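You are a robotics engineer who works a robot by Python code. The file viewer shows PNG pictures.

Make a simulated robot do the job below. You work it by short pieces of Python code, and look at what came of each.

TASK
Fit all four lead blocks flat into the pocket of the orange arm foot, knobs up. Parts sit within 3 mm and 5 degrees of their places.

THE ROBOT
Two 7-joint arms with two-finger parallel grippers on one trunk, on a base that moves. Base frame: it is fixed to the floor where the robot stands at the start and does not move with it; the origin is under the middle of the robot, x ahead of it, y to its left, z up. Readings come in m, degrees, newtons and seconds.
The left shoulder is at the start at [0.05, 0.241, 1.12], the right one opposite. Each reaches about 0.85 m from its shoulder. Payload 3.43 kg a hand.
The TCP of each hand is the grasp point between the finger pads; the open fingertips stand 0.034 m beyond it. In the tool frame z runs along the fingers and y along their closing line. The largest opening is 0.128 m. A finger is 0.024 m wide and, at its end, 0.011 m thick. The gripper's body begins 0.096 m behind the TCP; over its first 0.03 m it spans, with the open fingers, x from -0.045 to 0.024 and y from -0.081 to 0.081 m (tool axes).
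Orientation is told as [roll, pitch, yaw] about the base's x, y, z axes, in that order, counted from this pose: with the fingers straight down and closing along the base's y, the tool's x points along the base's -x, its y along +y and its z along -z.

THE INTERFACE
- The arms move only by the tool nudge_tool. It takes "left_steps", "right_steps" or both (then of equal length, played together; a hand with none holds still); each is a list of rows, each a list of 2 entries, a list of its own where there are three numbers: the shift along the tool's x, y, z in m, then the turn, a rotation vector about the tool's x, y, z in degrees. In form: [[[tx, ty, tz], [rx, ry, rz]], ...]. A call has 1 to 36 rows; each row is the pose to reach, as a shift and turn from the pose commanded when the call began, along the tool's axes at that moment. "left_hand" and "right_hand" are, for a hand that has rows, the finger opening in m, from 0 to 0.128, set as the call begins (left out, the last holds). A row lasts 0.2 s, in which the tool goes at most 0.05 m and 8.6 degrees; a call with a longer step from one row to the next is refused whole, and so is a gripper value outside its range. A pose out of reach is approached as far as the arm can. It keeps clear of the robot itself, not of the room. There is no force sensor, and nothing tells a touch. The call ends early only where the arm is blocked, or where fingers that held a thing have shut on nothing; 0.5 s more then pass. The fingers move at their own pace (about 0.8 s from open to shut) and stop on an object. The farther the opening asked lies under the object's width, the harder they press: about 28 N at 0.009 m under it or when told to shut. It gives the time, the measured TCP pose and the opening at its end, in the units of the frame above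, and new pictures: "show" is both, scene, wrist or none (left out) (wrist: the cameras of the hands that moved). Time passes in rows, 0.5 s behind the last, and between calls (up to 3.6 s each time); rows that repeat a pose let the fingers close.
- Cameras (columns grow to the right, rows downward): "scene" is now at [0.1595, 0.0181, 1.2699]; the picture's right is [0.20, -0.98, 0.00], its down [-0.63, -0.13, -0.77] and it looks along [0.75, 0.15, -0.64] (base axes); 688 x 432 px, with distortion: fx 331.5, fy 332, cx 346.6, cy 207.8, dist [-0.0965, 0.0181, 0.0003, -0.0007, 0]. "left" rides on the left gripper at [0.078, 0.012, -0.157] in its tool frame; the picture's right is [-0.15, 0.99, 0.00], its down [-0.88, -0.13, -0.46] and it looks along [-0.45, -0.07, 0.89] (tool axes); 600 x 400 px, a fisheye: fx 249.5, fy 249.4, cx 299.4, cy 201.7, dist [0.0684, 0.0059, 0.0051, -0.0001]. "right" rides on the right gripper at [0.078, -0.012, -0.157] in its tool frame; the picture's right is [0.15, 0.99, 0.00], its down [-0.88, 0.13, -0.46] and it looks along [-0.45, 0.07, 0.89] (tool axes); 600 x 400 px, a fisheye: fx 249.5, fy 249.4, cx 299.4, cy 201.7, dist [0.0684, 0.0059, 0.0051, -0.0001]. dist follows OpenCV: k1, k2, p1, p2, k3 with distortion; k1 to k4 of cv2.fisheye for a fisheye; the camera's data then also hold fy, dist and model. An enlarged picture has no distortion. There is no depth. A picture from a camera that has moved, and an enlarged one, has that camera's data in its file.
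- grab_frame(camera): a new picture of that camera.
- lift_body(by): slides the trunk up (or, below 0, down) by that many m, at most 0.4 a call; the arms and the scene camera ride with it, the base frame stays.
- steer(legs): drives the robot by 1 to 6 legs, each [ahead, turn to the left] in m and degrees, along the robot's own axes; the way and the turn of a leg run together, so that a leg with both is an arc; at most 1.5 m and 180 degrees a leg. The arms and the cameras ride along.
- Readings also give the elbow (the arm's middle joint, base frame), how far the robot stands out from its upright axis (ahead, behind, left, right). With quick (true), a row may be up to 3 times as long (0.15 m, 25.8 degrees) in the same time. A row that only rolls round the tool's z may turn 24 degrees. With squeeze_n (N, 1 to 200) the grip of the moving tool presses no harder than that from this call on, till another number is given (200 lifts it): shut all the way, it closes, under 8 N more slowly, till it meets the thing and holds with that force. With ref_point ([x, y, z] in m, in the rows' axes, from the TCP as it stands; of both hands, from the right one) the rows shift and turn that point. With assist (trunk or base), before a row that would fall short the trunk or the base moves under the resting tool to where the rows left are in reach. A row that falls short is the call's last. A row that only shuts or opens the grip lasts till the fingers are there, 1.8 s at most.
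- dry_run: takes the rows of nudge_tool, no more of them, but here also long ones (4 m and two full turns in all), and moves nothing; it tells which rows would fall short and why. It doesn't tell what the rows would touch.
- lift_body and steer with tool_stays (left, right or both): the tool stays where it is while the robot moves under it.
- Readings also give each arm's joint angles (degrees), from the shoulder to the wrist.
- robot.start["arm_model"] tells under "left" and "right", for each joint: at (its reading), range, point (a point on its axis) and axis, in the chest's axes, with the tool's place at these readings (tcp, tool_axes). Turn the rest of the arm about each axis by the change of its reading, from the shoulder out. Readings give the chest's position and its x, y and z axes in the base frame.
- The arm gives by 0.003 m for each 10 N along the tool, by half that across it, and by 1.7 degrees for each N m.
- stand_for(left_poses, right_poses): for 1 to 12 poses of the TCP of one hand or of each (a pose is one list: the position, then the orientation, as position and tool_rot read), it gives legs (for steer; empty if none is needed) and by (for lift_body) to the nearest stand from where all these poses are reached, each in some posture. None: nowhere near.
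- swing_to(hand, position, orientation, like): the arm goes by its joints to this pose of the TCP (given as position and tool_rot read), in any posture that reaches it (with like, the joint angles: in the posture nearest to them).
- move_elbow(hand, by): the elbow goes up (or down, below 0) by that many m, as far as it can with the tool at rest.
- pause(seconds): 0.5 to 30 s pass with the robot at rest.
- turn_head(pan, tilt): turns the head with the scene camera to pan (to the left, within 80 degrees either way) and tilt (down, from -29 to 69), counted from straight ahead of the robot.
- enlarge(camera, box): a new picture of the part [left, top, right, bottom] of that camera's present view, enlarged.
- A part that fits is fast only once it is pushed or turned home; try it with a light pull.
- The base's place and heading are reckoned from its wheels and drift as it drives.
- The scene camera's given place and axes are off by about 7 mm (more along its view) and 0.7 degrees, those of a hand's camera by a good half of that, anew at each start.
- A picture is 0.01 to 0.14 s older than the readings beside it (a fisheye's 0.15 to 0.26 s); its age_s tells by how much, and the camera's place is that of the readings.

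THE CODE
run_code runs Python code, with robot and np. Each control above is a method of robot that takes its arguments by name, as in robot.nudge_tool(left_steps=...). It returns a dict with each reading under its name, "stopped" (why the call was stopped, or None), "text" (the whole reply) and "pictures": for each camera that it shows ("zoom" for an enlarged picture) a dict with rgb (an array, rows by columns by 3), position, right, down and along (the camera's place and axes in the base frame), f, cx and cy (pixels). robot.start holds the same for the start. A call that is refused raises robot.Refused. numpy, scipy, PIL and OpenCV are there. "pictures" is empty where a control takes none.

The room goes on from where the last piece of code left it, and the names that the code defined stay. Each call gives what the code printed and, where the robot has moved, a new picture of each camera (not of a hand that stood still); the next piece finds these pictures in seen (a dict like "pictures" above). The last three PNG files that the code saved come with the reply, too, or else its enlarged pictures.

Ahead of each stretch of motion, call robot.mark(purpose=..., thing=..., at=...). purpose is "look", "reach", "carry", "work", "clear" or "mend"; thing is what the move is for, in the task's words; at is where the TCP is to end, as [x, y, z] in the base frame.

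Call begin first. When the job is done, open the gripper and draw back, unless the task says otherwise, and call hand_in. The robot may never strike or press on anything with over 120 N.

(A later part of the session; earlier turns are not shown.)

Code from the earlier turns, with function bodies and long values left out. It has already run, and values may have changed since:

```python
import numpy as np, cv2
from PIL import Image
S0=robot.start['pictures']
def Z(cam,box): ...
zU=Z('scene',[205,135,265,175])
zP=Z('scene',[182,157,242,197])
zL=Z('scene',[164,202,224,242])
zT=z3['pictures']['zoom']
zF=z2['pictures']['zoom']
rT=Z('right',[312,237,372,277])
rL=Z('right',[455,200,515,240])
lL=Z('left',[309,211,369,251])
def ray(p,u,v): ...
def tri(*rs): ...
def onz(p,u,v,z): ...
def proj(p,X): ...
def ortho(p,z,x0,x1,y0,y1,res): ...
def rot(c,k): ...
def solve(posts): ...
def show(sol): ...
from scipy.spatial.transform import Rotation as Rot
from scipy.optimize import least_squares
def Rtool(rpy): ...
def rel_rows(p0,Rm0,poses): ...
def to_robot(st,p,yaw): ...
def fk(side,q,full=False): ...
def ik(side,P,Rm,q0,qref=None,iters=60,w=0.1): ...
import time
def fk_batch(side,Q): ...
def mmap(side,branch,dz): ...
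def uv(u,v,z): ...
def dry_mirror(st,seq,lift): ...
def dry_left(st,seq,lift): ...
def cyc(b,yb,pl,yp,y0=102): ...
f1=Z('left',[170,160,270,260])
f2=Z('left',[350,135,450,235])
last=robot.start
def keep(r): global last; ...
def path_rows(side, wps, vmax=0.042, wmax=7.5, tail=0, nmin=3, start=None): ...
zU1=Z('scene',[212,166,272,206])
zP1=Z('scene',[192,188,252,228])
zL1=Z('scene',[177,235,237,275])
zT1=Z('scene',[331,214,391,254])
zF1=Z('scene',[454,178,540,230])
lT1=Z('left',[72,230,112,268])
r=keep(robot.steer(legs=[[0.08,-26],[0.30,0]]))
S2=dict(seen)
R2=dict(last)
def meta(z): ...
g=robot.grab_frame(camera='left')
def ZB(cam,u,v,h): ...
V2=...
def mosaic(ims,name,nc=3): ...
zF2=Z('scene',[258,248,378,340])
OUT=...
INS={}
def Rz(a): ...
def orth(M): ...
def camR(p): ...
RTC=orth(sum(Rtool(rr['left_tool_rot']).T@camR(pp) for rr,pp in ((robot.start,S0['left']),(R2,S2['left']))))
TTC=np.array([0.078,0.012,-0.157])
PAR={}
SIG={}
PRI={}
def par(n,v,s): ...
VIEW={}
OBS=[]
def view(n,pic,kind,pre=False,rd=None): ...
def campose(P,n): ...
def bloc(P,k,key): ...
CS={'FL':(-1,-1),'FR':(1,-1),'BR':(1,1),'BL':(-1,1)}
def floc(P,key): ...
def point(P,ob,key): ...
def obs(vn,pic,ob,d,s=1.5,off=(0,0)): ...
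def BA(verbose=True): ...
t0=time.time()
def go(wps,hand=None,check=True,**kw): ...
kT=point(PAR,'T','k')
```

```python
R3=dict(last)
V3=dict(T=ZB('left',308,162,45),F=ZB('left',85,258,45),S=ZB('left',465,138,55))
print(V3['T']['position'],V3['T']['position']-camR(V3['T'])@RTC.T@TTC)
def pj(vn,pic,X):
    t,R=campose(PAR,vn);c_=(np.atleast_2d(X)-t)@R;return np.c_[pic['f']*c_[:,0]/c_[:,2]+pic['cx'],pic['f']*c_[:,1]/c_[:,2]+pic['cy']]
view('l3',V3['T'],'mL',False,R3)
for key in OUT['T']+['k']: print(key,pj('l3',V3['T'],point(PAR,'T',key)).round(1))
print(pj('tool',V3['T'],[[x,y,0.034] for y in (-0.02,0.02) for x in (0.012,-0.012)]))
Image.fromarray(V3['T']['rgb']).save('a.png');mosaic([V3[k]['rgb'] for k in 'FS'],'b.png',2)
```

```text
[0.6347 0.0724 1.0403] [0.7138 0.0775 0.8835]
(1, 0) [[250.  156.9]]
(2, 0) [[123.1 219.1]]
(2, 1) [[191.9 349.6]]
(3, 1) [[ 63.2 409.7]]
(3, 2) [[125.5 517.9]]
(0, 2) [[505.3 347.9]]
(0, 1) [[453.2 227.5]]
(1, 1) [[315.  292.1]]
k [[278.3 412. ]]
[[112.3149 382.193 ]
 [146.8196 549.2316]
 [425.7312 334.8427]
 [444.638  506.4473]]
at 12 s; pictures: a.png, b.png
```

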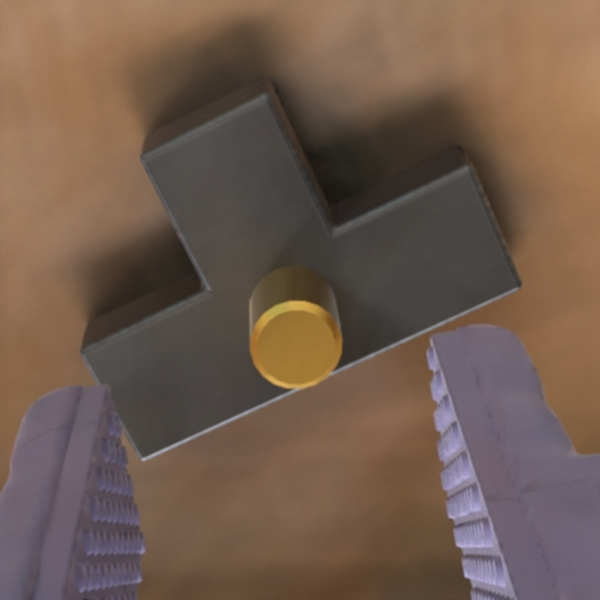

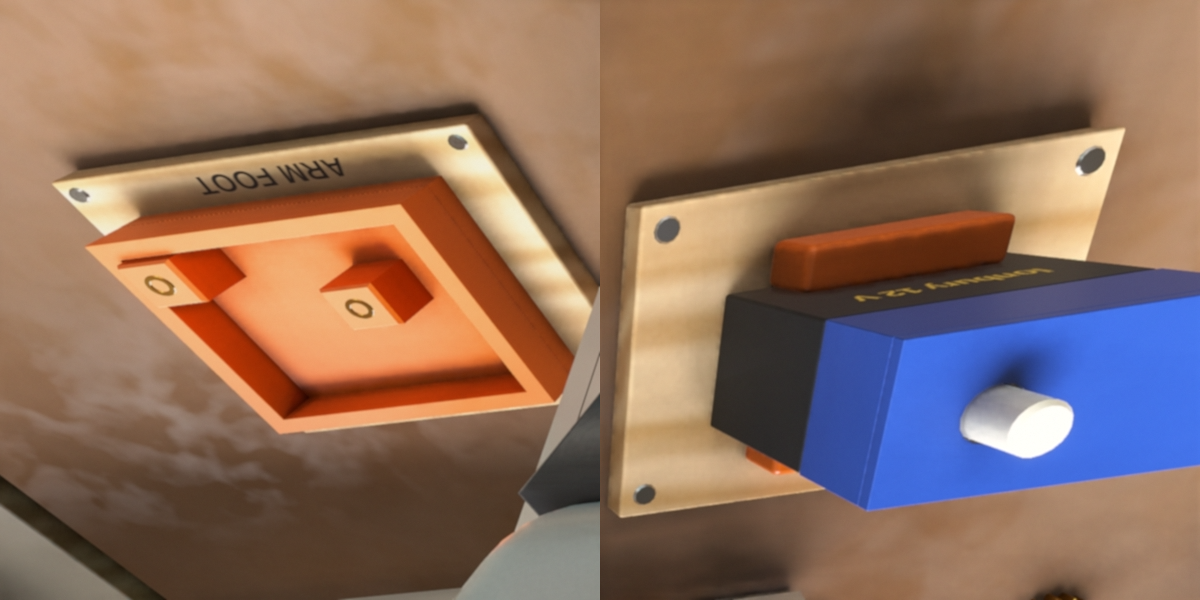

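```python
zF3=Z('scene',[258,248,378,340]);zT3=Z('scene',[60,372,156,432])
rT3=ZB('right',541,127,25)
Image.fromarray(zF3['rgb']).save('a.png');Image.fromarray(zT3['rgb']).save('b.png');Image.fromarray(rT3['rgb']).save('c.png')
print(meta(zF3));print(last['text'])
g1=cv2.cvtColor(zF2['rgb'],cv2.COLOR_RGB2GRAY);g2=cv2.cvtColor(zF3['rgb'],cv2.COLOR_RGB2GRAY)
oo=[o for o in OBS if o[0]=='s2'];pts=np.array([[o[6],o[7]] for o in oo],np.float32)
p2,st_,er=cv2.calcOpticalFlowPyrLK(g1,g2,pts,None);print((p2-pts).round(1).T)
view('s3',zF3,'mS')
for o,pp in zip(oo,p2): obs('s3',zF3,o[4],{o[5]:tuple(map(float,pp))})
SIG['vl2']=np.array([.01,.01,.003,.4,.4,.2]);SIG['vs2']=np.array([.007,.007,.002,.3,.3,.2])
OBS[:]=[o for o in OBS if (o[0],o[4],o[5]) not in (('s0','F','iFL'),('l2','T',(2,1)))]
obs('l3',V3['T'],'T',{(1,0):(270,92),(2,0):(141,155),(2,1):(205,287),(3,1):(81,352),(3,2):(143,461),(0,2):(522,286),(0,1):(470,163),(1,1):(334,231),'k':(296,346)})
obs('l3',V3['F'],'F',{'oFL':(402,204),'oFR':(84,246),'oBR':(279,434),'oBL':(556,402),'iFL':(396,223),'iBL':(525,392),'iBR':(283,419),'p1':(359,309),'p2':(160,286),'qFL':(441,175),'bBR':(307,396)})
obs('l3',V3['F'],'free',{'FFL':(457,142),'FFR':(79,194)})
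obs('l3',V3['S'],'free',{'SFR':(67,229),'SFL':(491,159),'SBR':(45,494)})
BA()
for k in OUT: print(k,point(PAR,k,'k'))
def toolpose(vn):
    t,R=campose(PAR,vn);tt,Rt=campose(PAR,'tool');Rw=R@Rt.T;return t-Rw@tt,Rw
tp,Rw=toolpose('l3');print(tp,'knob in tool',Rw.T@(point(PAR,'T','k')-tp))
```

```text
{'position': array([ 0.5013, -0.2033,  1.3705]), 'right': array([-0.253 , -0.9675,  0.    ]), 'down': array([-0.6214,  0.1625, -0.7665]), 'along': array([ 0.7415, -0.1939, -0.6423]), 'f': 1517.3, 'cx': 477.9, 'cy': -184.3, 'age_s': 0.084}
time_s: 12.2
left_position: [0.7119, 0.0779, 0.8812]
left_tool_rot: [-0.1, -0.1, 12.9]
left_finger_gap: 0.04
left_joint angles: [62.2, 100.0, -92.3, 142.1, 68.4, -68.3, 85.1]
left_elbow: [0.6064, 0.338, 1.237]
right_position: [0.5449, -0.5462, 1.1749]
right_tool_rot: [0.0, 0.0, -26.1]
right_finger_gap: 0.1282
right_joint angles: [117.2, 61.4, -83.9, 116.2, -63.7, 110.2, -119.6]
right_elbow: [0.3035, -0.6885, 1.3011]
left joints allow a turn about the tool's z of: [250.0, -80.0]
trunk travel left (down, up): [-0.392, 0.009]
robot x, y, heading: [0.346, -0.1503, -26.0]
stands out: [0.396, 0.28, 0.613, 0.567]
chest position: [0.3503, -0.1495, 1.2204]
chest axes: [[0.8981, -0.4398, 0.0], [0.4398, 0.8981, 0.0], [0.0, 0.0, 1.0]]
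head pan, tilt: [11.4, 40.0]
[[0.6 0.2 0.3 0.5 0.6 0.4 0.5 0.6 0.4 0.6 0.1 0.4 0.6 0.3 0.2 0.4]
 [2.4 2.7 2.3 2.1 2.3 2.5 2.2 2.3 2.4 1.8 2.2 2.5 2.4 2.6 2.3 2.1]]
rms 0.5859208355262638
  out l3 T (2, 1) [4.1606 1.5559]
mL [-0.0061 -0.0001 -0.0006  0.3467 -0.0712  0.5278] +- [0.0006 0.0006 0.001  0.1374 0.1387 0.2128]
mS [ 0.0087  0.0113  0.0062 -0.6612  0.2537 -0.2387] +- [0.0024 0.0016 0.0024 0.0733 0.2118 0.1779]
odo [-0.0014 -0.0003 -0.1833] +- [0.0027 0.0031 0.1273]
zt [0.7933] +- [0.0021]
dim [0.0221 0.0008 0.0133 0.0185] +- [0.0001 0.     0.0002 0.0002]
bT [  0.6636   0.0931 -60.0215] +- [0.0009 0.0008 0.2657]
kT [1.5042 1.3978] +- [0.0071 0.0076]
bU [  0.7883   0.4547 -64.0793] +- [0.0021 0.0024 0.308 ]
kU [1.5076 1.4712] +- [0.012  0.0191]
bP [  0.6836   0.4625 -57.3668] +- [0.0019 0.0025 0.3046]
kP [1.7154 1.0752] +- [0.0113 0.0179]
bL [  0.5389   0.4298 -77.6207] +- [0.0018 0.0025 0.2805]
kL [1.017  1.4966] +- [0.0101 0.0104]
F [  0.894   -0.2567 -77.3714   0.8172] +- [0.002  0.0022 0.2607 0.002 ]
Fd [0.111  0.089  0.008  0.0109 0.0034 0.0167] +- [0.0007 0.0006 0.0002 0.0004 0.0002 0.0004]
vs0 [-0.0001 -0.     -0.0004 -0.0071  0.0041  0.0027] +- [0.0007 0.0008 0.0008 0.0457 0.0495 0.0456]
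vs1 [ 0.0002 -0.0002  0.      0.0048  0.0057  0.0045] +- [0.0007 0.0008 0.0008 0.0453 0.0485 0.0455]
vs2 [-0.0015  0.0014  0.0002 -0.0607 -0.0509 -0.0329] +- [0.0022 0.0026 0.0016 0.2137 0.1817 0.1355]
vl0 [ 0.0002 -0.0002  0.0001 -0.0052 -0.0122 -0.0103] +- [0.0007 0.0006 0.0007 0.0576 0.0576 0.0582]
vl1 [-0.0002  0.0003 -0.0002  0.0142  0.0206  0.0012] +- [0.0007 0.0006 0.0006 0.0569 0.0539 0.0553]
vl2 [-0.0094  0.0026 -0.0019 -0.1004 -0.1635 -0.0139] +- [0.001  0.0009 0.0009 0.0977 0.1448 0.0619]
xFBL [ 0.9402 -0.1655  0.801 ] +- [0.0025 0.0018 0.0025]
xFFL [ 0.8125 -0.1945  0.8011] +- [0.0017 0.0018 0.0021]
xFFR [ 0.8476 -0.3476  0.8004] +- [0.0022 0.0026 0.0021]
xFBR [ 0.9755 -0.3188  0.8006] +- [0.0027 0.0027 0.0023]
xSFR [0.6404 0.1873 0.8038] +- [0.001  0.0016 0.0032]
xSFL [0.6167 0.2912 0.8039] +- [0.0013 0.0022 0.0027]
xSBL [0.6905 0.3026 0.8128] +- [0.0035 0.0258 0.0427]
xSBR [0.7144 0.2038 0.8049] +- [0.0013 0.0015 0.003 ]
vl3 [ 0.0001 -0.      0.0003 -0.0098  0.003   0.0125] +- [0.0007 0.0007 0.0007 0.0548 0.0574 0.0549]
vs3 [-0.0001  0.0001  0.0002 -0.0006 -0.0047 -0.0045] +- [0.0009 0.0009 0.0009 0.0568 0.0555 0.0562]
T [0.707  0.0797 0.8251]
U [0.8321 0.4389 0.8251]
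P [0.724  0.4434 0.8251]
L [0.576  0.4149 0.8251]
[0.7126 0.0777 0.8822] knob in tool [0.0051 0.0034 0.0571]
at 12 s; pictures: a.png, b.png, c.png
```

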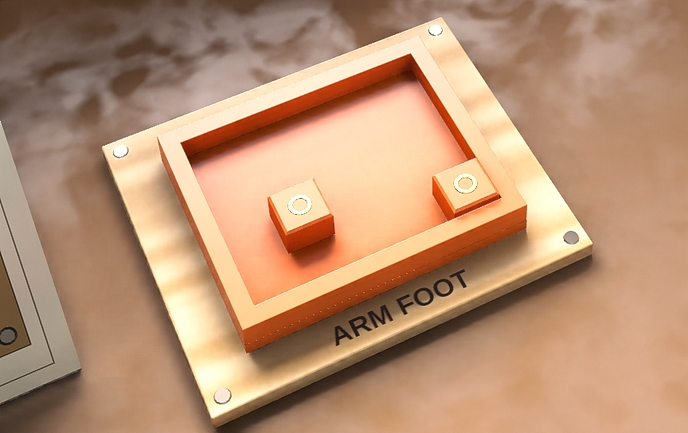

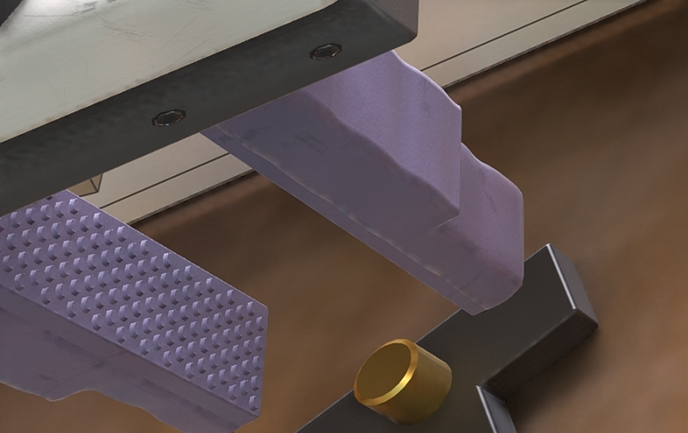

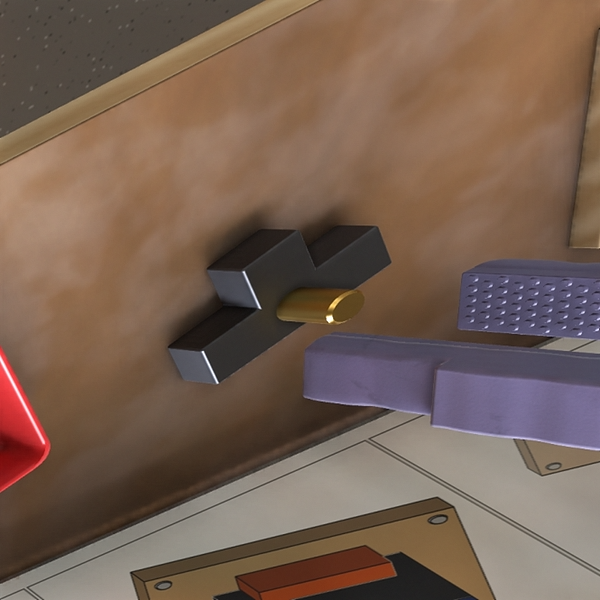

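```python
_point=point
def toolposeP(P,vn):
    t,R=campose(P,vn);tt,Rt=campose(P,'tool');Rw=R@Rt.T;return t-Rw@tt,Rw
def point(P,ob,key):
    if ob=='fin':
        tp,Rw=toolposeP(P,key[0]);return tp+Rw@np.array(key[1:])
    return _point(P,ob,key)
par('mR',[0]*6,[.005]*3+[.6]*3);view('r3',rT3,'mR');view('r0',rT,'mR',True)
OBS[:]=[o for o in OBS if o[0]!='tool']
obs('tool',f1,'fix',{(0.012,-0.0647,0.034):(370,142),(-0.012,-0.0647,0.034):(409,274)},3)
obs('tool',f2,'fix',{(0.012,0.0647,0.034):(168,174),(-0.012,0.0647,0.034):(169,309)},3)
obs('tool',V3['T'],'fix',{(0.012,-0.0207,0.034):(107,384),(0.012,0.0207,0.034):(432,335)},3)
obs('s3',zT3,'T',{(3,2):(549,243),(3,1):(578,310),(2,1):(477,387),(3,1,0):(599,325),'k':(385,372)})
obs('s3',zT3,'fin',{('l3',-0.012,0.0207,0.034):(268,307),('l3',0.012,0.0207,0.034):(260,416)},2)
obs('r3',rT3,'T',{(3,2):(219,384),(3,1):(202,351),(2,1):(260,309),(2,0):(243,270),(1,0):(299,231),(1,1):(317,268),(0,1):(378,226),(0,2):(391,263),(3,1,0):(167,347),(2,0,0):(206,268),'k':(346,306)})
obs('r3',rT3,'fin',{('l3',-0.012,0.0207,0.034):(458,329),('l3',0.012,0.0207,0.034):(462,273)},2)
obs('r0',rT,'T',{(0,2):(438,310),(3,2):(185,386),'k':(307,365),(3,1):(158,329),(2,0):(217,234),(1,0):(299,206),(0,1):(416,249)})
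obs('r0',rL,'L',{'k':(337,357),(3,2):(149,359),(0,0):(396,237),(3,1):(166,308),(1,0):(329,240)})
BA()
for k in OUT: print(k,point(PAR,k,'k'))
tp,Rw=toolpose('l3');print(tp,'knob in tool',Rw.T@(point(PAR,'T','k')-tp))
kk=Rw.T@(point(PAR,'T','k')-tp)
dz=kk[2]+PAR['dim'][3]-0.034-0.004
print(dz,robot.dry_run(left_steps=[[[kk[0],kk[1],0.015],[0,0,0]],[[kk[0],kk[1],dz],[0,0,0]]])['text'])
```

```text
rms 0.6223232085634909
  out l3 T (2, 1) [4.453  1.9745]
  out s3 fin ('l3', 0.012, 0.0207, 0.034) [-5.0516 -0.0322]
mL [-0.0058  0.0002 -0.0032  0.3171 -0.1265  0.5674] +- [0.0005 0.0005 0.0006 0.128  0.1155 0.1503]
mS [ 0.0058  0.0102  0.0055 -0.6864  0.3487 -0.1752] +- [0.0017 0.0014 0.0019 0.072  0.1496 0.1224]
odo [ 0.0016 -0.0019 -0.1522] +- [0.0019 0.0021 0.0854]
zt [0.7985] +- [0.0009]
dim [0.022  0.0009 0.0132 0.0183] +- [0.0001 0.     0.0002 0.0002]
bT [  0.6626   0.0931 -60.0315] +- [0.0007 0.0007 0.1996]
kT [1.5039 1.3959] +- [0.0057 0.007 ]
bU [  0.7867   0.4518 -64.153 ] +- [0.0014 0.0016 0.2594]
kU [1.5062 1.4741] +- [0.0118 0.0185]
bP [  0.6828   0.4597 -57.4392] +- [0.0014 0.0016 0.2553]
kP [1.7141 1.0784] +- [0.0111 0.0175]
bL [  0.5392   0.4275 -77.6703] +- [0.0014 0.0016 0.2244]
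kL [1.0164 1.4967] +- [0.0096 0.0099]
F [  0.8913  -0.2547 -77.4468   0.8218] +- [0.0014 0.0014 0.1943 0.0011]
Fd [0.1103 0.0884 0.0079 0.0108 0.0034 0.0166] +- [0.0005 0.0005 0.0002 0.0004 0.0002 0.0004]
vs0 [-0.0001  0.0001  0.0001  0.004  -0.0094  0.0034] +- [0.0007 0.0007 0.0007 0.0453 0.0487 0.0451]
vs1 [ 0.0003 -0.     -0.0001  0.0107  0.0049  0.0041] +- [0.0007 0.0008 0.0007 0.045  0.0483 0.0448]
vs2 [-0.0021  0.0012  0.0001 -0.074  -0.044  -0.0167] +- [0.0021 0.0026 0.0016 0.2134 0.1815 0.1313]
vl0 [ 0.0001 -0.0005 -0.0001 -0.0227 -0.     -0.0235] +- [0.0006 0.0006 0.0007 0.0577 0.0562 0.0587]
vl1 [-0.0002  0.0004 -0.0003  0.0277  0.0272  0.0153] +- [0.0007 0.0006 0.0006 0.0575 0.0542 0.0548]
vl2 [-0.0092  0.0025 -0.0021 -0.0797 -0.1069 -0.0099] +- [0.001  0.0008 0.0009 0.0917 0.1353 0.0609]
xFBL [ 0.9374 -0.1642  0.8055] +- [0.002  0.0013 0.0018]
xFFL [ 0.8104 -0.1927  0.8058] +- [0.0012 0.0012 0.0012]
xFFR [ 0.845  -0.3449  0.8051] +- [0.0016 0.0017 0.0012]
xFBR [ 0.9722 -0.3165  0.8051] +- [0.002  0.0018 0.0015]
xSFR [0.6397 0.1869 0.8077] +- [0.0009 0.0014 0.0028]
xSFL [0.6161 0.2908 0.8071] +- [0.0011 0.0019 0.0023]
xSBL [0.6899 0.3036 0.8134] +- [0.0034 0.0258 0.0427]
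xSBR [0.7134 0.2032 0.8089] +- [0.001  0.0014 0.0025]
vl3 [ 0.0002  0.0001  0.0007 -0.0097 -0.0109  0.0163] +- [0.0007 0.0006 0.0007 0.0544 0.0567 0.0542]
vs3 [-0.0003 -0.     -0.0002 -0.0091  0.0155 -0.0066] +- [0.0009 0.0009 0.0008 0.0554 0.0547 0.0538]
mR [-0.0003  0.001  -0.0001 -0.2624 -0.1518  0.1171] +- [0.0026 0.0027 0.0022 0.2429 0.2134 0.161 ]
vr3 [-0.     -0.0001 -0.0002 -0.0118  0.0058 -0.0028] +- [0.0009 0.0009 0.0009 0.0557 0.0576 0.0573]
vr0 [-0.      0.0001  0.0003  0.0127 -0.0027  0.0011] +- [0.0009 0.0009 0.0009 0.0549 0.0584 0.0573]
T [0.7056 0.0798 0.83  ]
U [0.8302 0.4361 0.83  ]
P [0.723  0.4407 0.83  ]
L [0.576  0.4127 0.83  ]
[0.7127 0.0779 0.8826] knob in tool [0.0066 0.0037 0.0525]
0.032824657356903125 every row is in reach
at 12 s; pictures: scene
```

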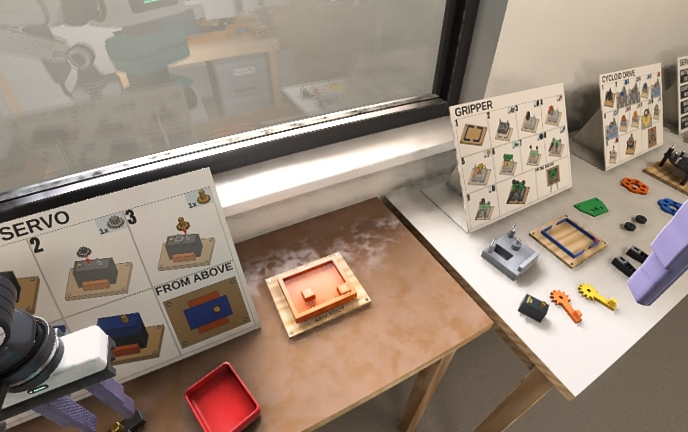

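```python
def rel(d,rz=0,fr=(0.25,0.65,0.92,1),fxy=None,**kw):
    fxy=fxy or fr
    rows=[[[float(d[0]*a),float(d[1]*a),float(d[2]*b)],[0,0,float(rz*a)]] for a,b in zip(fxy,fr)]
    return keep(robot.nudge_tool(left_steps=rows,**kw))
rel([kk[0],kk[1],dz],fr=(0.15,0.5,0.85,1),fxy=(0.5,0.95,1,1))
R4=dict(last)
V4=dict(T=ZB('left',308,178,48));rT4=ZB('right',541,127,22);zT4=Z('scene',[70,380,153,432])
mosaic([V4['T']['rgb'],rT4['rgb']],'a.png',2);Image.fromarray(zT4['rgb']).save('b.png')
```

```text
{'stopped': None, 'time_s': 13.3, 'left_position': [0.7047, 0.0814, 0.8496], 'left_tool_rot': [-0.1, -0.1, 12.9], 'left_finger_gap': 0.04, 'left_joint angles': [58.1, 97.5, -96.6, 140.0, 61.2, -63.2, 88.2], 'left_elbow': [0.6202, 0.3313, 1.2291], 'chest position': [0.3503, -0.1494, 1.2204], 'robot x, y, heading': [0.346, -0.1503, -26.0]}
at 13 s; pictures: scene, left, a.png, b.png
```

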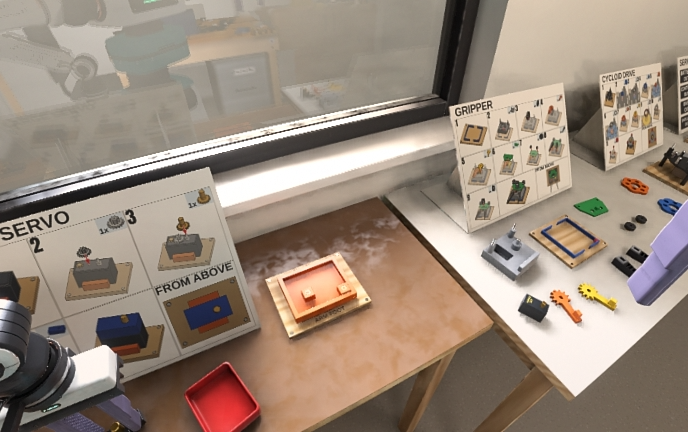

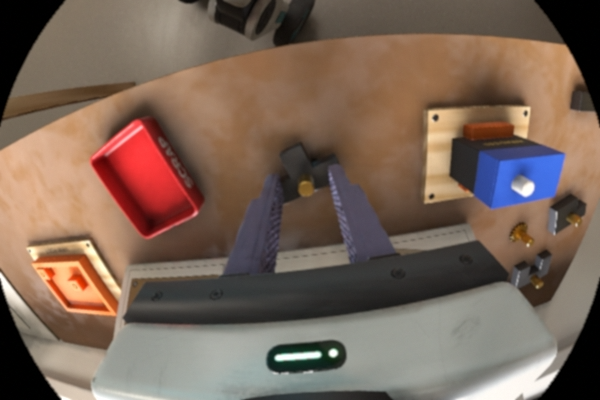

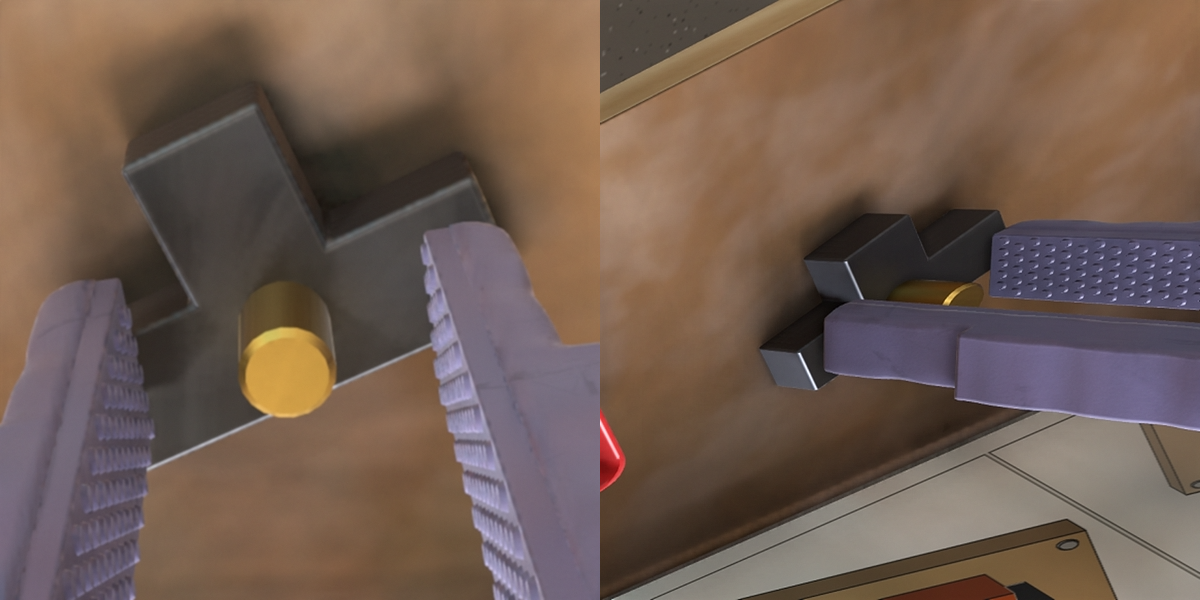

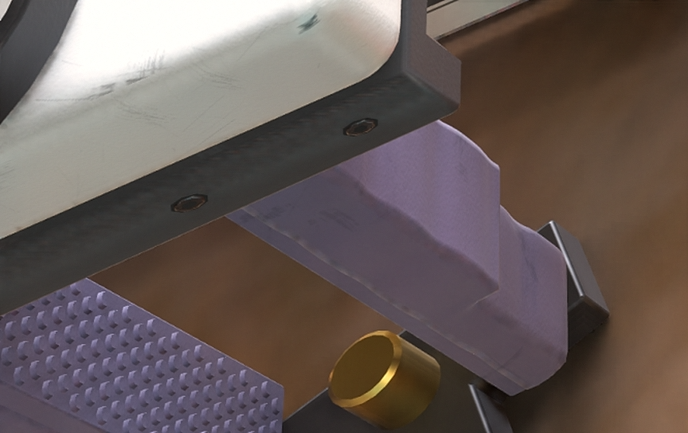

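```python
keep(robot.nudge_tool(left_steps=[[[0,0,0],[0,0,0]]],left_hand=0.0))
R5=dict(last)
V5=dict(T=ZB('left',308,178,48));rT5=ZB('right',541,127,22)
mosaic([V5['T']['rgb'],rT5['rgb']],'a.png',2)
```

```text
{'stopped': None, 'time_s': 14.1, 'left_position': [0.7048, 0.0814, 0.8496], 'left_tool_rot': [-0.1, -0.1, 12.9], 'left_finger_gap': 0.0125, 'left_joint angles': [58.1, 97.6, -96.6, 140.0, 61.2, -63.2, 88.2], 'left_elbow': [0.6202, 0.3313, 1.2291], 'chest position': [0.3503, -0.1494, 1.2204], 'robot x, y, heading': [0.346, -0.1503, -26.0]}
at 14 s; pictures: scene, left, a.png
```

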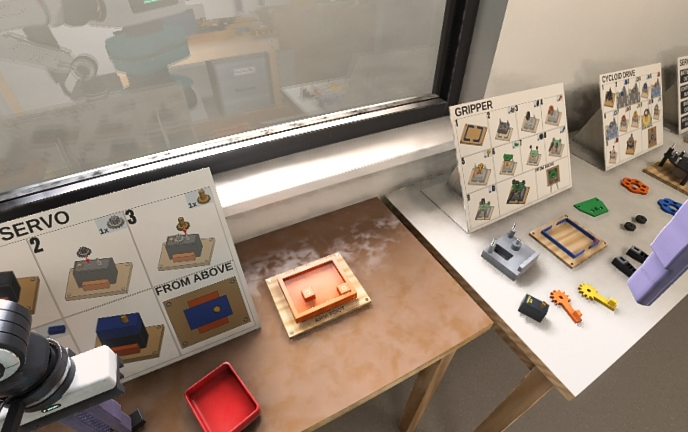

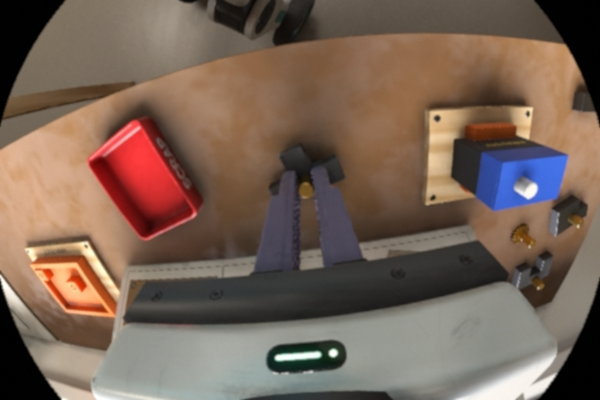

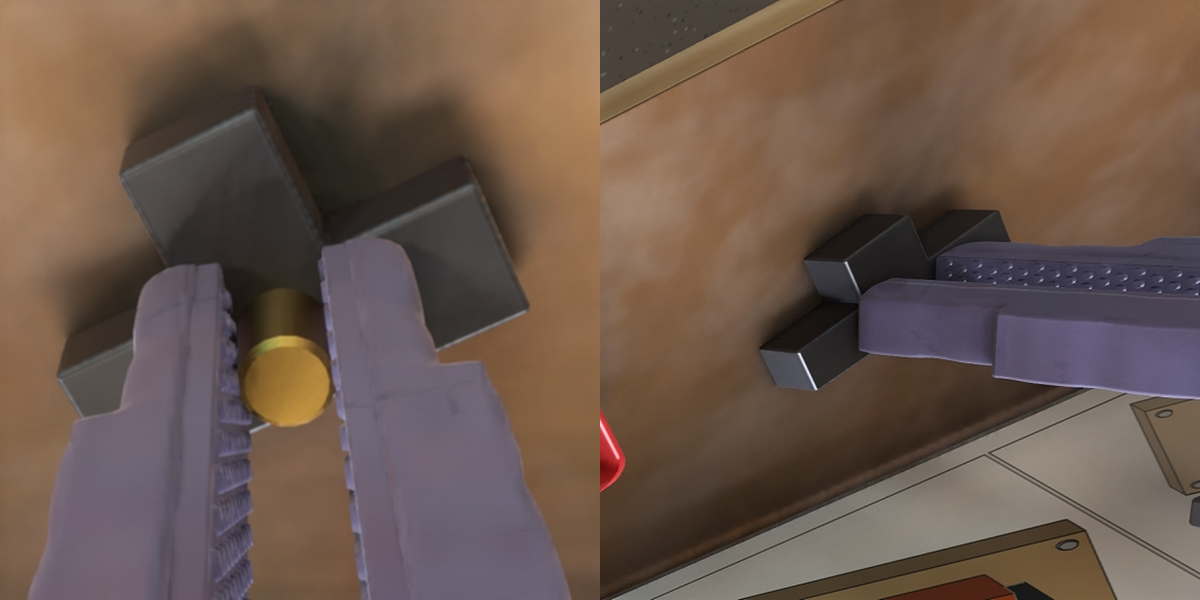

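```python
V5['F']=ZB('left',72,278,45);V5['S']=ZB('left',478,152,58)
view('l5',V5['T'],'mL',False,R5)
obs('l5',V5['T'],'T',{(1,0):(254,107),(2,0):(119,177),(3,1):(57,377),(0,2):(529,310),(0,1):(473,180),'k':(287,387)})
obs('tool',V5['T'],'fix',{(0.012,-0.007,0.034):(219,264),(0.012,0.007,0.034):(323,248)},3)
obs('r3',rT5,'fin',{('l5',0.012,0.007,0.034):(340,259)},2)
SIG['vl3']=np.array([.001,.001,.004,.1,.1,.1])
OBS[:]=[o for o in OBS if not(o[0]=='s3' and o[4]=='fin')]
BA(False)
for n in ('mL','mS','zt','dim','F','Fd','vl3','vl5'):print(n,PAR[n])
tp,Rw=toolpose('l5');print(tp,'knob in tool',Rw.T@(point(PAR,'T','k')-tp))
PLACE={'U':(0,2,2),'P':(1,0,1),'L':(2,0,0),'T':(1,3,0)}
def goal_local(k):
    # pose of the block's frame in the pocket's frame
    r_,a,b=PLACE[k];c_=PAR['dim'][0];o={0:(0,0),1:(2,0),2:(3,2),3:(0,3)}[r_]
    return np.array([(a+o[0]-2.5)*c_,(b+o[1]-2)*c_,-PAR['Fd'][3]]),90*r_
def goal_knob(k):
    t,a=goal_local(k);F=PAR['F'];return Rz(F[2])@(t+Rz(a)@bloc(PAR,k,'k'))+[F[0],F[1],F[3]],F[2]+a
gk,ga=goal_knob('T');yawP=last['left_tool_rot'][2]+ga-PAR['bT'][2];print(gk,yawP)
robot.mark(purpose='carry',thing='T-shaped lead block',at=[gk[0],gk[1],gk[2]+0.02])
p=last['left_position']
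go([([p[0]+0.004,p[1]-0.001,0.885],13),(uv(0.735,-0.16,0.94),26),(uv(0.765,-0.36,0.935),68),([gk[0]-0.002,gk[1]+0.003,0.902],yawP),([gk[0],gk[1],0.884],yawP)],tail=1)
```

```text
rms 0.6067974478033343
  out l3 T (2, 1) [4.2581 1.8008]
mL [-0.0059 -0.0002 -0.0025  0.2808 -0.1343  0.5628]
mS [ 0.0052  0.0103  0.0056 -0.6558  0.3103 -0.2111]
zt [0.7998]
dim [0.0219 0.0008 0.0132 0.0182]
F [  0.8911  -0.2532 -77.3974   0.8233]
Fd [0.11   0.0882 0.0079 0.0108 0.0034 0.0165]
vl3 [0.0004 0.0007 0.0025 0.0081 0.0211 0.0611]
vl5 [-0.0002 -0.0004  0.      0.0007  0.0046 -0.0303]
[0.7053 0.0806 0.8501] knob in tool [-0.0004 -0.0002  0.0189]
[ 0.8858 -0.2791  0.8439] 85.43183825408539
16 rows
{'stopped': 'stopped in row 5 (left hand): the held thing left the tool; the commanded pose is now the measured one', 'time_s': 15.6, 'left_position': [0.7511, -0.0028, 0.9372], 'left_tool_rot': [0.3, 0.0, 26.0], 'left_finger_gap': 0.0, 'left_joint angles': [73.8, 81.2, -84.1, 137.2, 81.0, -85.3, 108.3], 'left_elbow': [0.691, 0.289, 1.2038], 'chest position': [0.3499, -0.1491, 1.2199], 'robot x, y, heading': [0.3459, -0.1503, -26.0]}
at 16 s; pictures: scene, left, 085_zoom.png, 086_zoom.png
```

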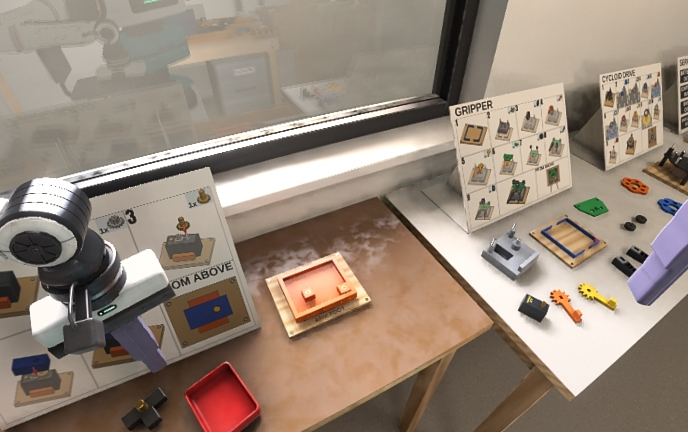

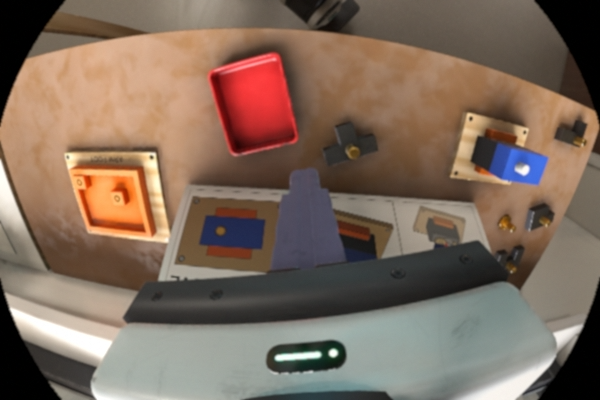

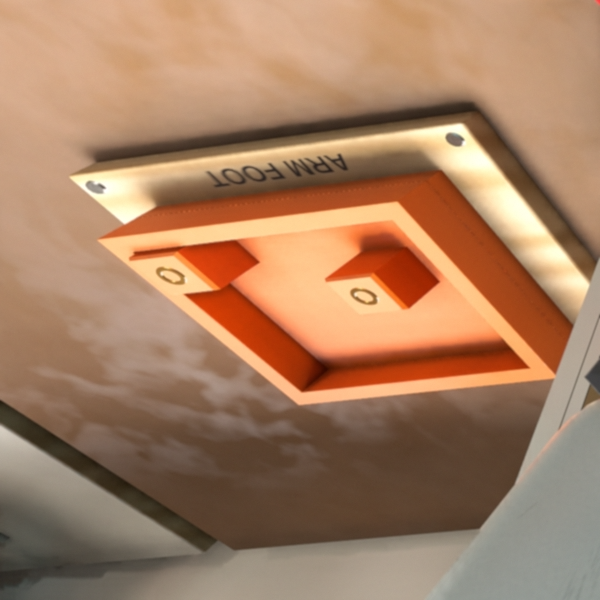

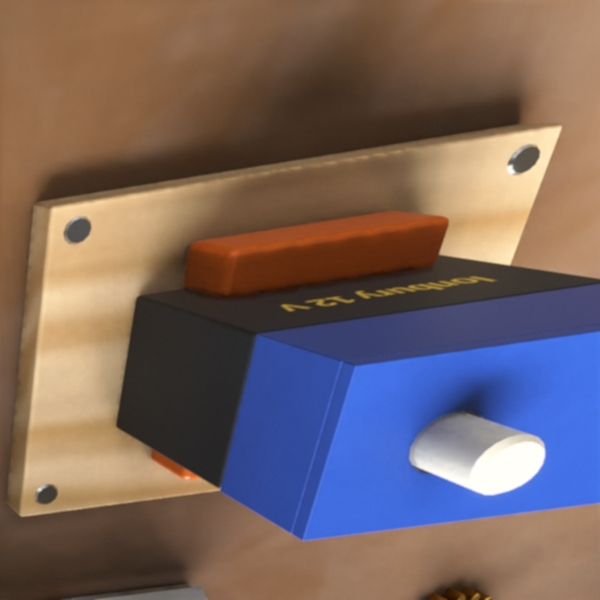

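```python
R6=dict(last);print(last['text'])
V6=dict(T=ZB('left',351,145,36),F=ZB('left',117,195,52),G=ZB('left',305,185,30),S=ZB('left',492,150,45))
zT6=Z('scene',[105,382,185,432]);rT6=ZB('right',535,130,22);zG6=Z('scene',[100,315,195,375])
print(meta(V6['T']));print(V6['T']['position']-camR(V6['T'])@RTC.T@TTC)
mosaic([V6['T']['rgb'],rT6['rgb']],'a.png',2);mosaic([zT6['rgb'],zG6['rgb']],'b.png',2);mosaic([V6['F']['rgb'],V6['G']['rgb']],'c.png',2)
print(V3['T']['f'],V5['T']['f'])
t,R=campose(PAR,'l3');print('knob dia',92/V3['T']['f']*((point(PAR,'T','k')-t)@R)[2])
```

```text
time_s: 15.6
left_position: [0.7511, -0.0028, 0.9372]
left_tool_rot: [0.3, 0.0, 26.0]
left_finger_gap: 0.0
left_joint angles: [73.8, 81.2, -84.1, 137.2, 81.0, -85.3, 108.3]
left_elbow: [0.691, 0.289, 1.2038]
right_position: [0.5446, -0.5458, 1.1751]
right_tool_rot: [0.0, -0.1, -26.1]
right_finger_gap: 0.1282
right_joint angles: [117.3, 61.3, -83.8, 116.2, -63.7, 110.3, -119.6]
right_elbow: [0.3045, -0.6864, 1.2962]
left joints allow a turn about the tool's z of: [280.0, -60.0]
trunk travel left (down, up): [-0.391, 0.01]
robot x, y, heading: [0.3459, -0.1503, -26.0]
stands out: [0.396, 0.28, 0.607, 0.567]
chest position: [0.3499, -0.1491, 1.2199]
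chest axes: [[0.8981, -0.4397, 0.0004], [0.4397, 0.8981, -0.0001], [-0.0003, 0.0003, 1.0]]
head pan, tilt: [11.4, 40.0]
stopped in row 5 (left hand): the held thing left the tool; the commanded pose is now the measured one
{'position': array([ 0.6765, -0.0262,  1.095 ]), 'right': array([-0.3016,  0.9535,  0.0046]), 'down': array([0.8497, 0.2666, 0.4549]), 'along': array([ 0.4326,  0.141 , -0.8905]), 'f': 1896.0, 'cx': -117.1, 'cy': 757.3, 'age_s': 0.23}
[ 0.7516 -0.0026  0.9379]
1594.7 1507.3
knob dia 0.012833955130746373
at 16 s; pictures: a.png, b.png, c.png
```

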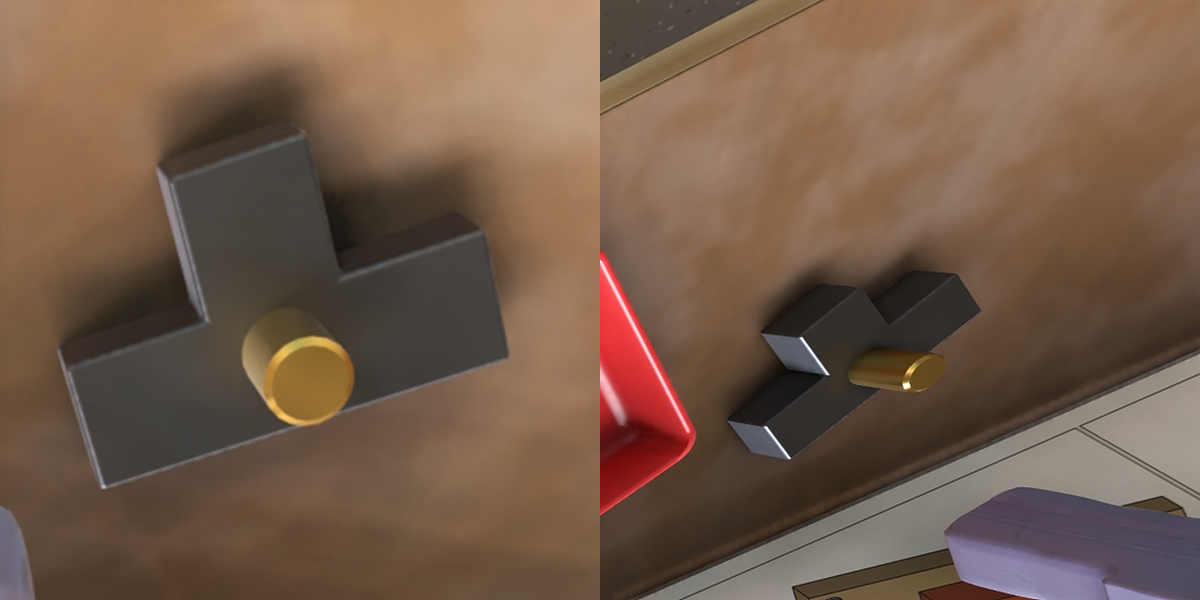

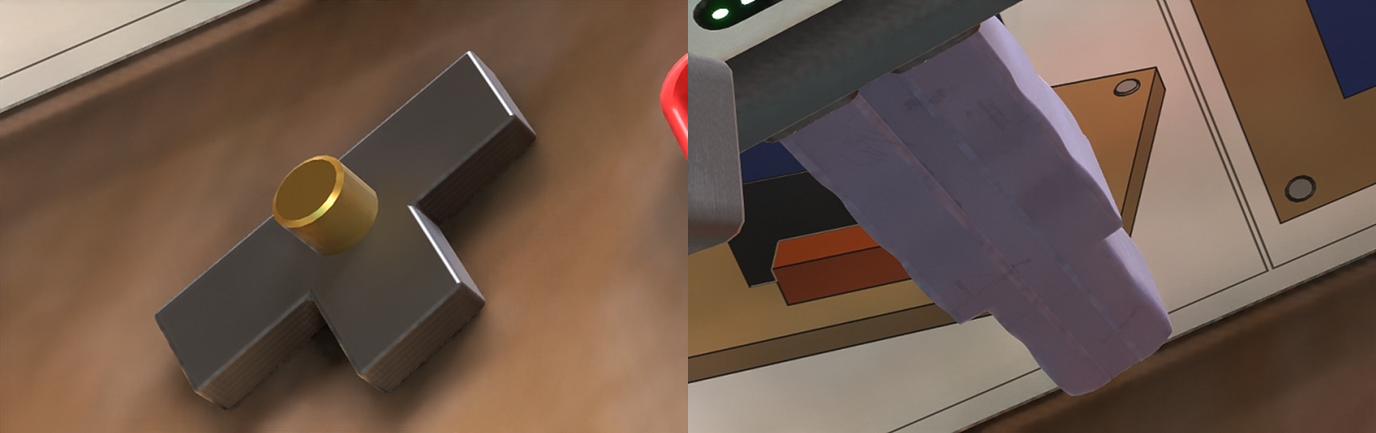

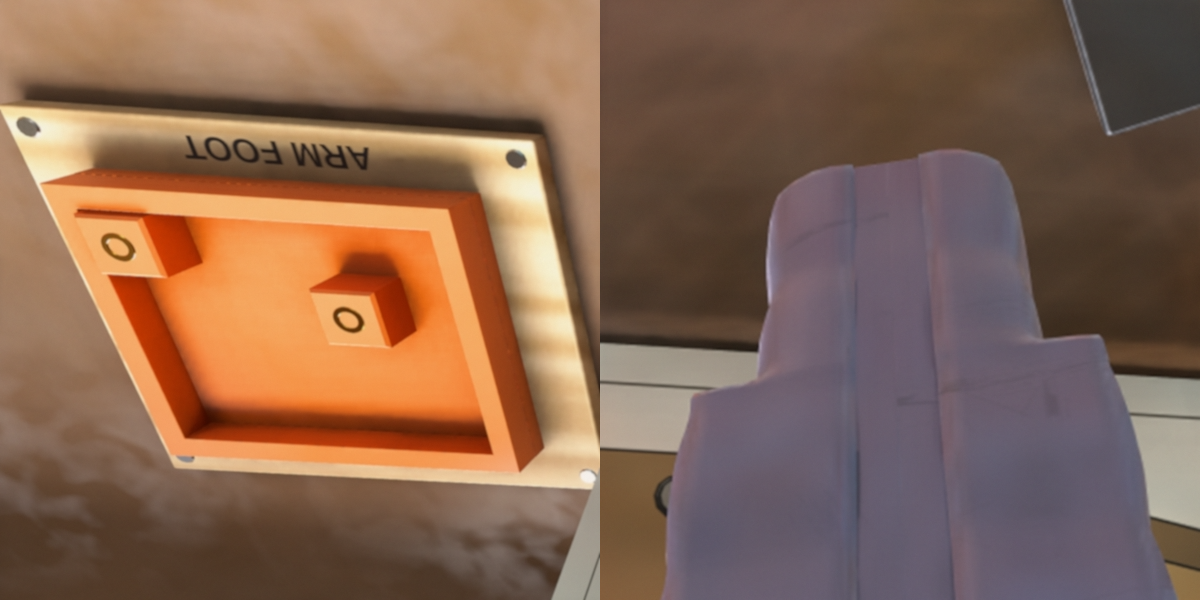

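```python
_p2=point
def point(P,ob,key):
    if ob[0] in OUT and len(ob)==2 and ob[1].isdigit():
        b=P['b'+ob];return Rz(b[2])@bloc(P,ob[0],key)+[b[0],b[1],P['zt'][0]]
    return _p2(P,ob,key)
view('l6',V6['T'],'mL',False,R6);view('s6',zT6,'mS');view('r6',rT6,'mR');SIG['vl6']=np.array([.003,.003,.003,.2,.2,.5])
par('bT1',[0.67,0.06,-56],[.05,.05,15])
obs('l5',V5['F'],'F',{'oFL':(399,201),'oFR':(96,240),'oBR':(299,405),'oBL':(557,379),'iFL':(393,220),'iBL':(529,368),'iBR':(302,392),'p1':(364,295),'p2':(171,276),'qFL':(441,169),'bBR':(329,368)})
obs('l5',V5['F'],'free',{'FFL':(455,139),'FFR':(95,187)})
obs('l5',V5['S'],'free',{'SFR':(77,229),'SFL':(524,158),'SBR':(46,494)})
obs('l6',V6['T'],'T1',{(1,0):(306,133),(2,0):(170,178),(2,1):(204,320),(3,1):(66,368),(3,2):(103,489),(0,2):(509,357),(0,1):(485,229),(1,1):(341,274),'k':(310,381)})
obs('l6',V6['F'],'F',{'oFL':(449,209),'oFR':(40,183),'oBR':(171,455),'oBL':(519,473),'iFL':(430,231),'iBL':(493,454),'iBR':(185,438),'p1':(349,319),'p2':(118,247),'qFL':(481,193),'bBR':(208,422),'qBL':(543,449)})
obs('l6',V6['F'],'free',{'FFL':(516,158),'FFR':(28,126)})
obs('s6',zT6,'T1',{(3,2):(469,51),(3,1):(514,114),(2,1):(412,205),(2,0):(462,281),(1,0):(361,378),(1,1):(311,297),(0,1):(197,392),(0,2):(154,317),'k':(307,190),(3,1,0):(537,136),(2,0,0):(486,300)})
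obs('r6',rT6,'T1',{(3,2):(791,460),(3,1):(764,426),(2,1):(828,375),(2,0):(800,336),(1,0):(861,288),(1,1):(888,324),(0,1):(957,274),(0,2):(981,309),'k':(925,372),(3,1,0):(727,419),(2,0,0):(761,331)},off=(600,0))
BA(False)
for n in ('mL','mS','zt','dim','F','Fd','vl6','vl5','bT','bT1'):print(n,PAR[n])
print(point(PAR,'T','k'),point(PAR,'T1','k'))
tp,Rw=toolpose('l5');print(tp,'knob in tool',Rw.T@(point(PAR,'T','k')-tp))
sv=last;last=R5;p=last['left_position']
rows=path_rows('left',[([p[0]+0.004,p[1]-0.001,0.885],13),(uv(0.735,-0.16,0.94),26),(uv(0.765,-0.36,0.935),68),([gk[0]-0.002,gk[1]+0.003,0.902],yawP),([gk[0],gk[1],0.884],yawP)]);last=sv
for rw in rows[:7]: print(Rtool(R5['left_tool_rot'])@rw[0]+p,np.round(rw[1],1))
```

```text
rms 0.6291361856408646
  out l3 T (2, 1) [4.1594 1.8995]
  out s6 T1 (1, 1) [ 0.2429 -4.1195]
mL [-0.006  -0.0003 -0.0024  0.2662 -0.1123  0.5626]
mS [ 0.0048  0.0106  0.0055 -0.6549  0.3444 -0.1917]
zt [0.8002]
dim [0.0219 0.0008 0.0131 0.0182]
F [  0.8907  -0.253  -77.3996   0.8238]
Fd [0.1098 0.0881 0.0079 0.0106 0.0033 0.0165]
vl6 [ 0.002  -0.0011 -0.0004  0.1906  0.0932 -0.069 ]
vl5 [-0.0001 -0.0003 -0.0001 -0.0004 -0.0033  0.0002]
bT [  0.6627   0.0937 -59.938 ]
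bT1 [  0.6866   0.0576 -54.2257]
[0.7057 0.0805 0.8315] [0.7307 0.0488 0.8315]
[0.7054 0.0807 0.85  ] knob in tool [-0.0002 -0.0002  0.0185]
[0.7054 0.0813 0.8595] [-0.  0. -0.]
[0.7098 0.0798 0.8889] [-0.   0.  -0.2]
[0.7239 0.0564 0.9169] [-0.   0.  -3.6]
[0.7396 0.0241 0.934 ] [-0.   0.  -8.5]
[ 0.7556 -0.0115  0.94  ] [ -0.1   0.  -14.5]
[ 0.769  -0.0468  0.9398] [ -0.1   0.  -21.6]
[ 0.7796 -0.0788  0.9393] [ -0.1   0.  -28.7]
at 16 s; pictures: none, as the robot has not moved
```

```python
kT=point(PAR,'T1','k');zg=PAR['zt'][0]+PAR['dim'][2]+0.034+0.0017
robot.mark(purpose='mend',thing='T-shaped lead block',at=[kT[0],kT[1],zg])
go([([kT[0]+0.001,kT[1]-0.002,0.895],19),([kT[0],kT[1],0.87],18.5),([kT[0],kT[1],zg],18.5)],hand=0.036,vmax=0.025,tail=1)
R7=dict(last)
V7=dict(T=ZB('left',308,178,48));rT7=ZB('right',535,130,22)
mosaic([V7['T']['rgb'],rT7['rgb']],'a.png',2)
view('l7',V7['T'],'mL',False,R7)
for key in OUT['T']+['k']: print(key,pj('l7',V7['T'],point(PAR,'T1',key)).round(1))
```

```text
8 rows
{'stopped': None, 'time_s': 17.5, 'left_position': [0.7298, 0.0484, 0.85], 'left_tool_rot': [0.3, 0.0, 18.8], 'left_finger_gap': 0.0361, 'left_joint angles': [60.5, 88.8, -93.7, 135.8, 64.5, -68.2, 96.8], 'left_elbow': [0.6585, 0.3123, 1.2074], 'chest position': [0.3503, -0.1494, 1.2199], 'robot x, y, heading': [0.346, -0.1503, -26.0]}
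(1, 0) [[262.9 109.8]]
(2, 0) [[125.8 176.1]]
(2, 1) [[199.6 313.8]]
(3, 1) [[ 62.  376.9]]
(3, 2) [[128.9 489.9]]
(0, 2) [[535.5 311.8]]
(0, 1) [[481.1 184.6]]
(1, 1) [[332.2 252.9]]
k [[293.3 385.3]]
at 17 s; pictures: scene, left, a.png
```

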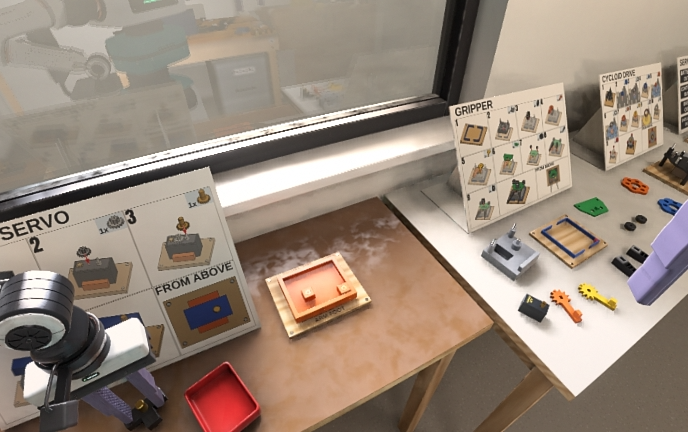

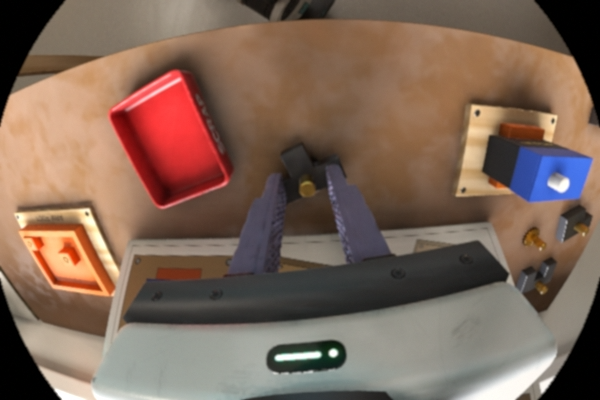

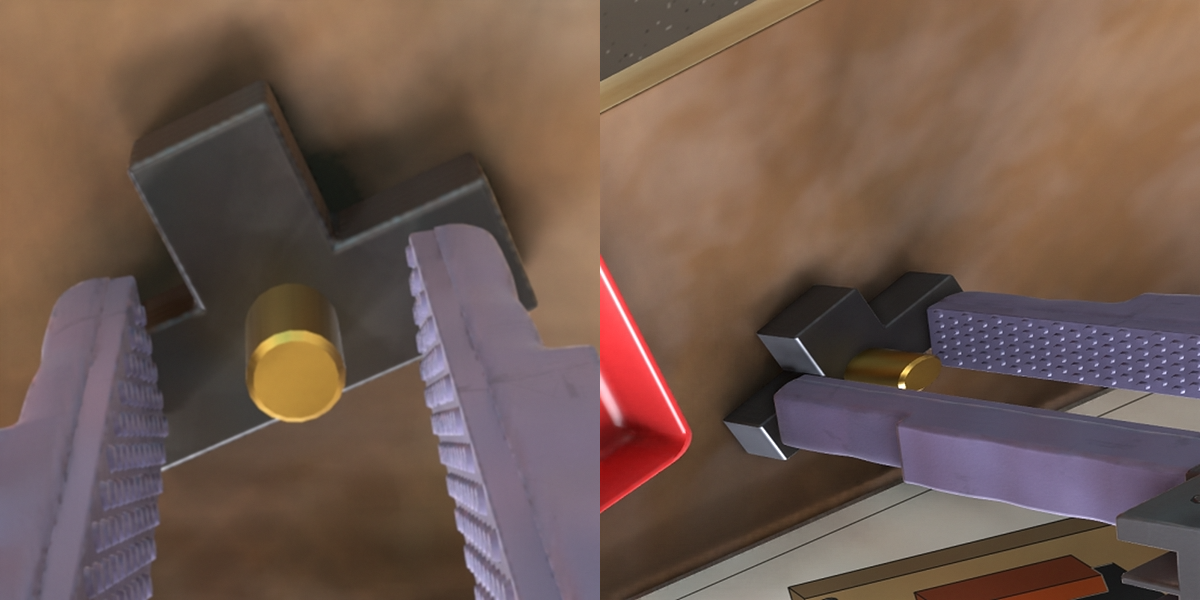

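```python
keep(robot.nudge_tool(left_steps=[[[0.0003,0.001,0.001],[0,0,0]]]*4,left_hand=0.0))
R8=dict(last);V8=ZB('left',308,178,48)
keep(robot.nudge_tool(left_steps=[[[0,0,-z],[0,0,0]] for z in (0.002,0.006,0.011,0.014,0.015)]))
R9=dict(last);V9=ZB('left',308,178,48);rT9=ZB('right',537,130,22)
mosaic([V8['rgb'],V9['rgb']],'a.png',2);Image.fromarray(rT9['rgb']).save('b.png')
```

```text
{'stopped': None, 'time_s': 18.3, 'left_position': [0.7304, 0.0493, 0.8487], 'left_tool_rot': [0.3, 0.1, 18.8], 'left_finger_gap': 0.0123, 'left_joint angles': [60.3, 88.9, -93.8, 135.8, 64.3, -68.0, 96.9], 'left_elbow': [0.6558, 0.3136, 1.2067], 'chest position': [0.3503, -0.1494, 1.2199], 'robot x, y, heading': [0.346, -0.1503, -26.0]}
{'stopped': None, 'time_s': 19.6, 'left_position': [0.7304, 0.0501, 0.8643], 'left_tool_rot': [0.3, 0.0, 18.8], 'left_finger_gap': 0.0123, 'left_joint angles': [61.7, 90.4, -92.0, 137.3, 66.9, -70.0, 95.9], 'left_elbow': [0.6525, 0.32, 1.2115], 'chest position': [0.3505, -0.1493, 1.2199], 'robot x, y, heading': [0.346, -0.1503, -26.0]}
at 20 s; pictures: scene, left, a.png, b.png
```

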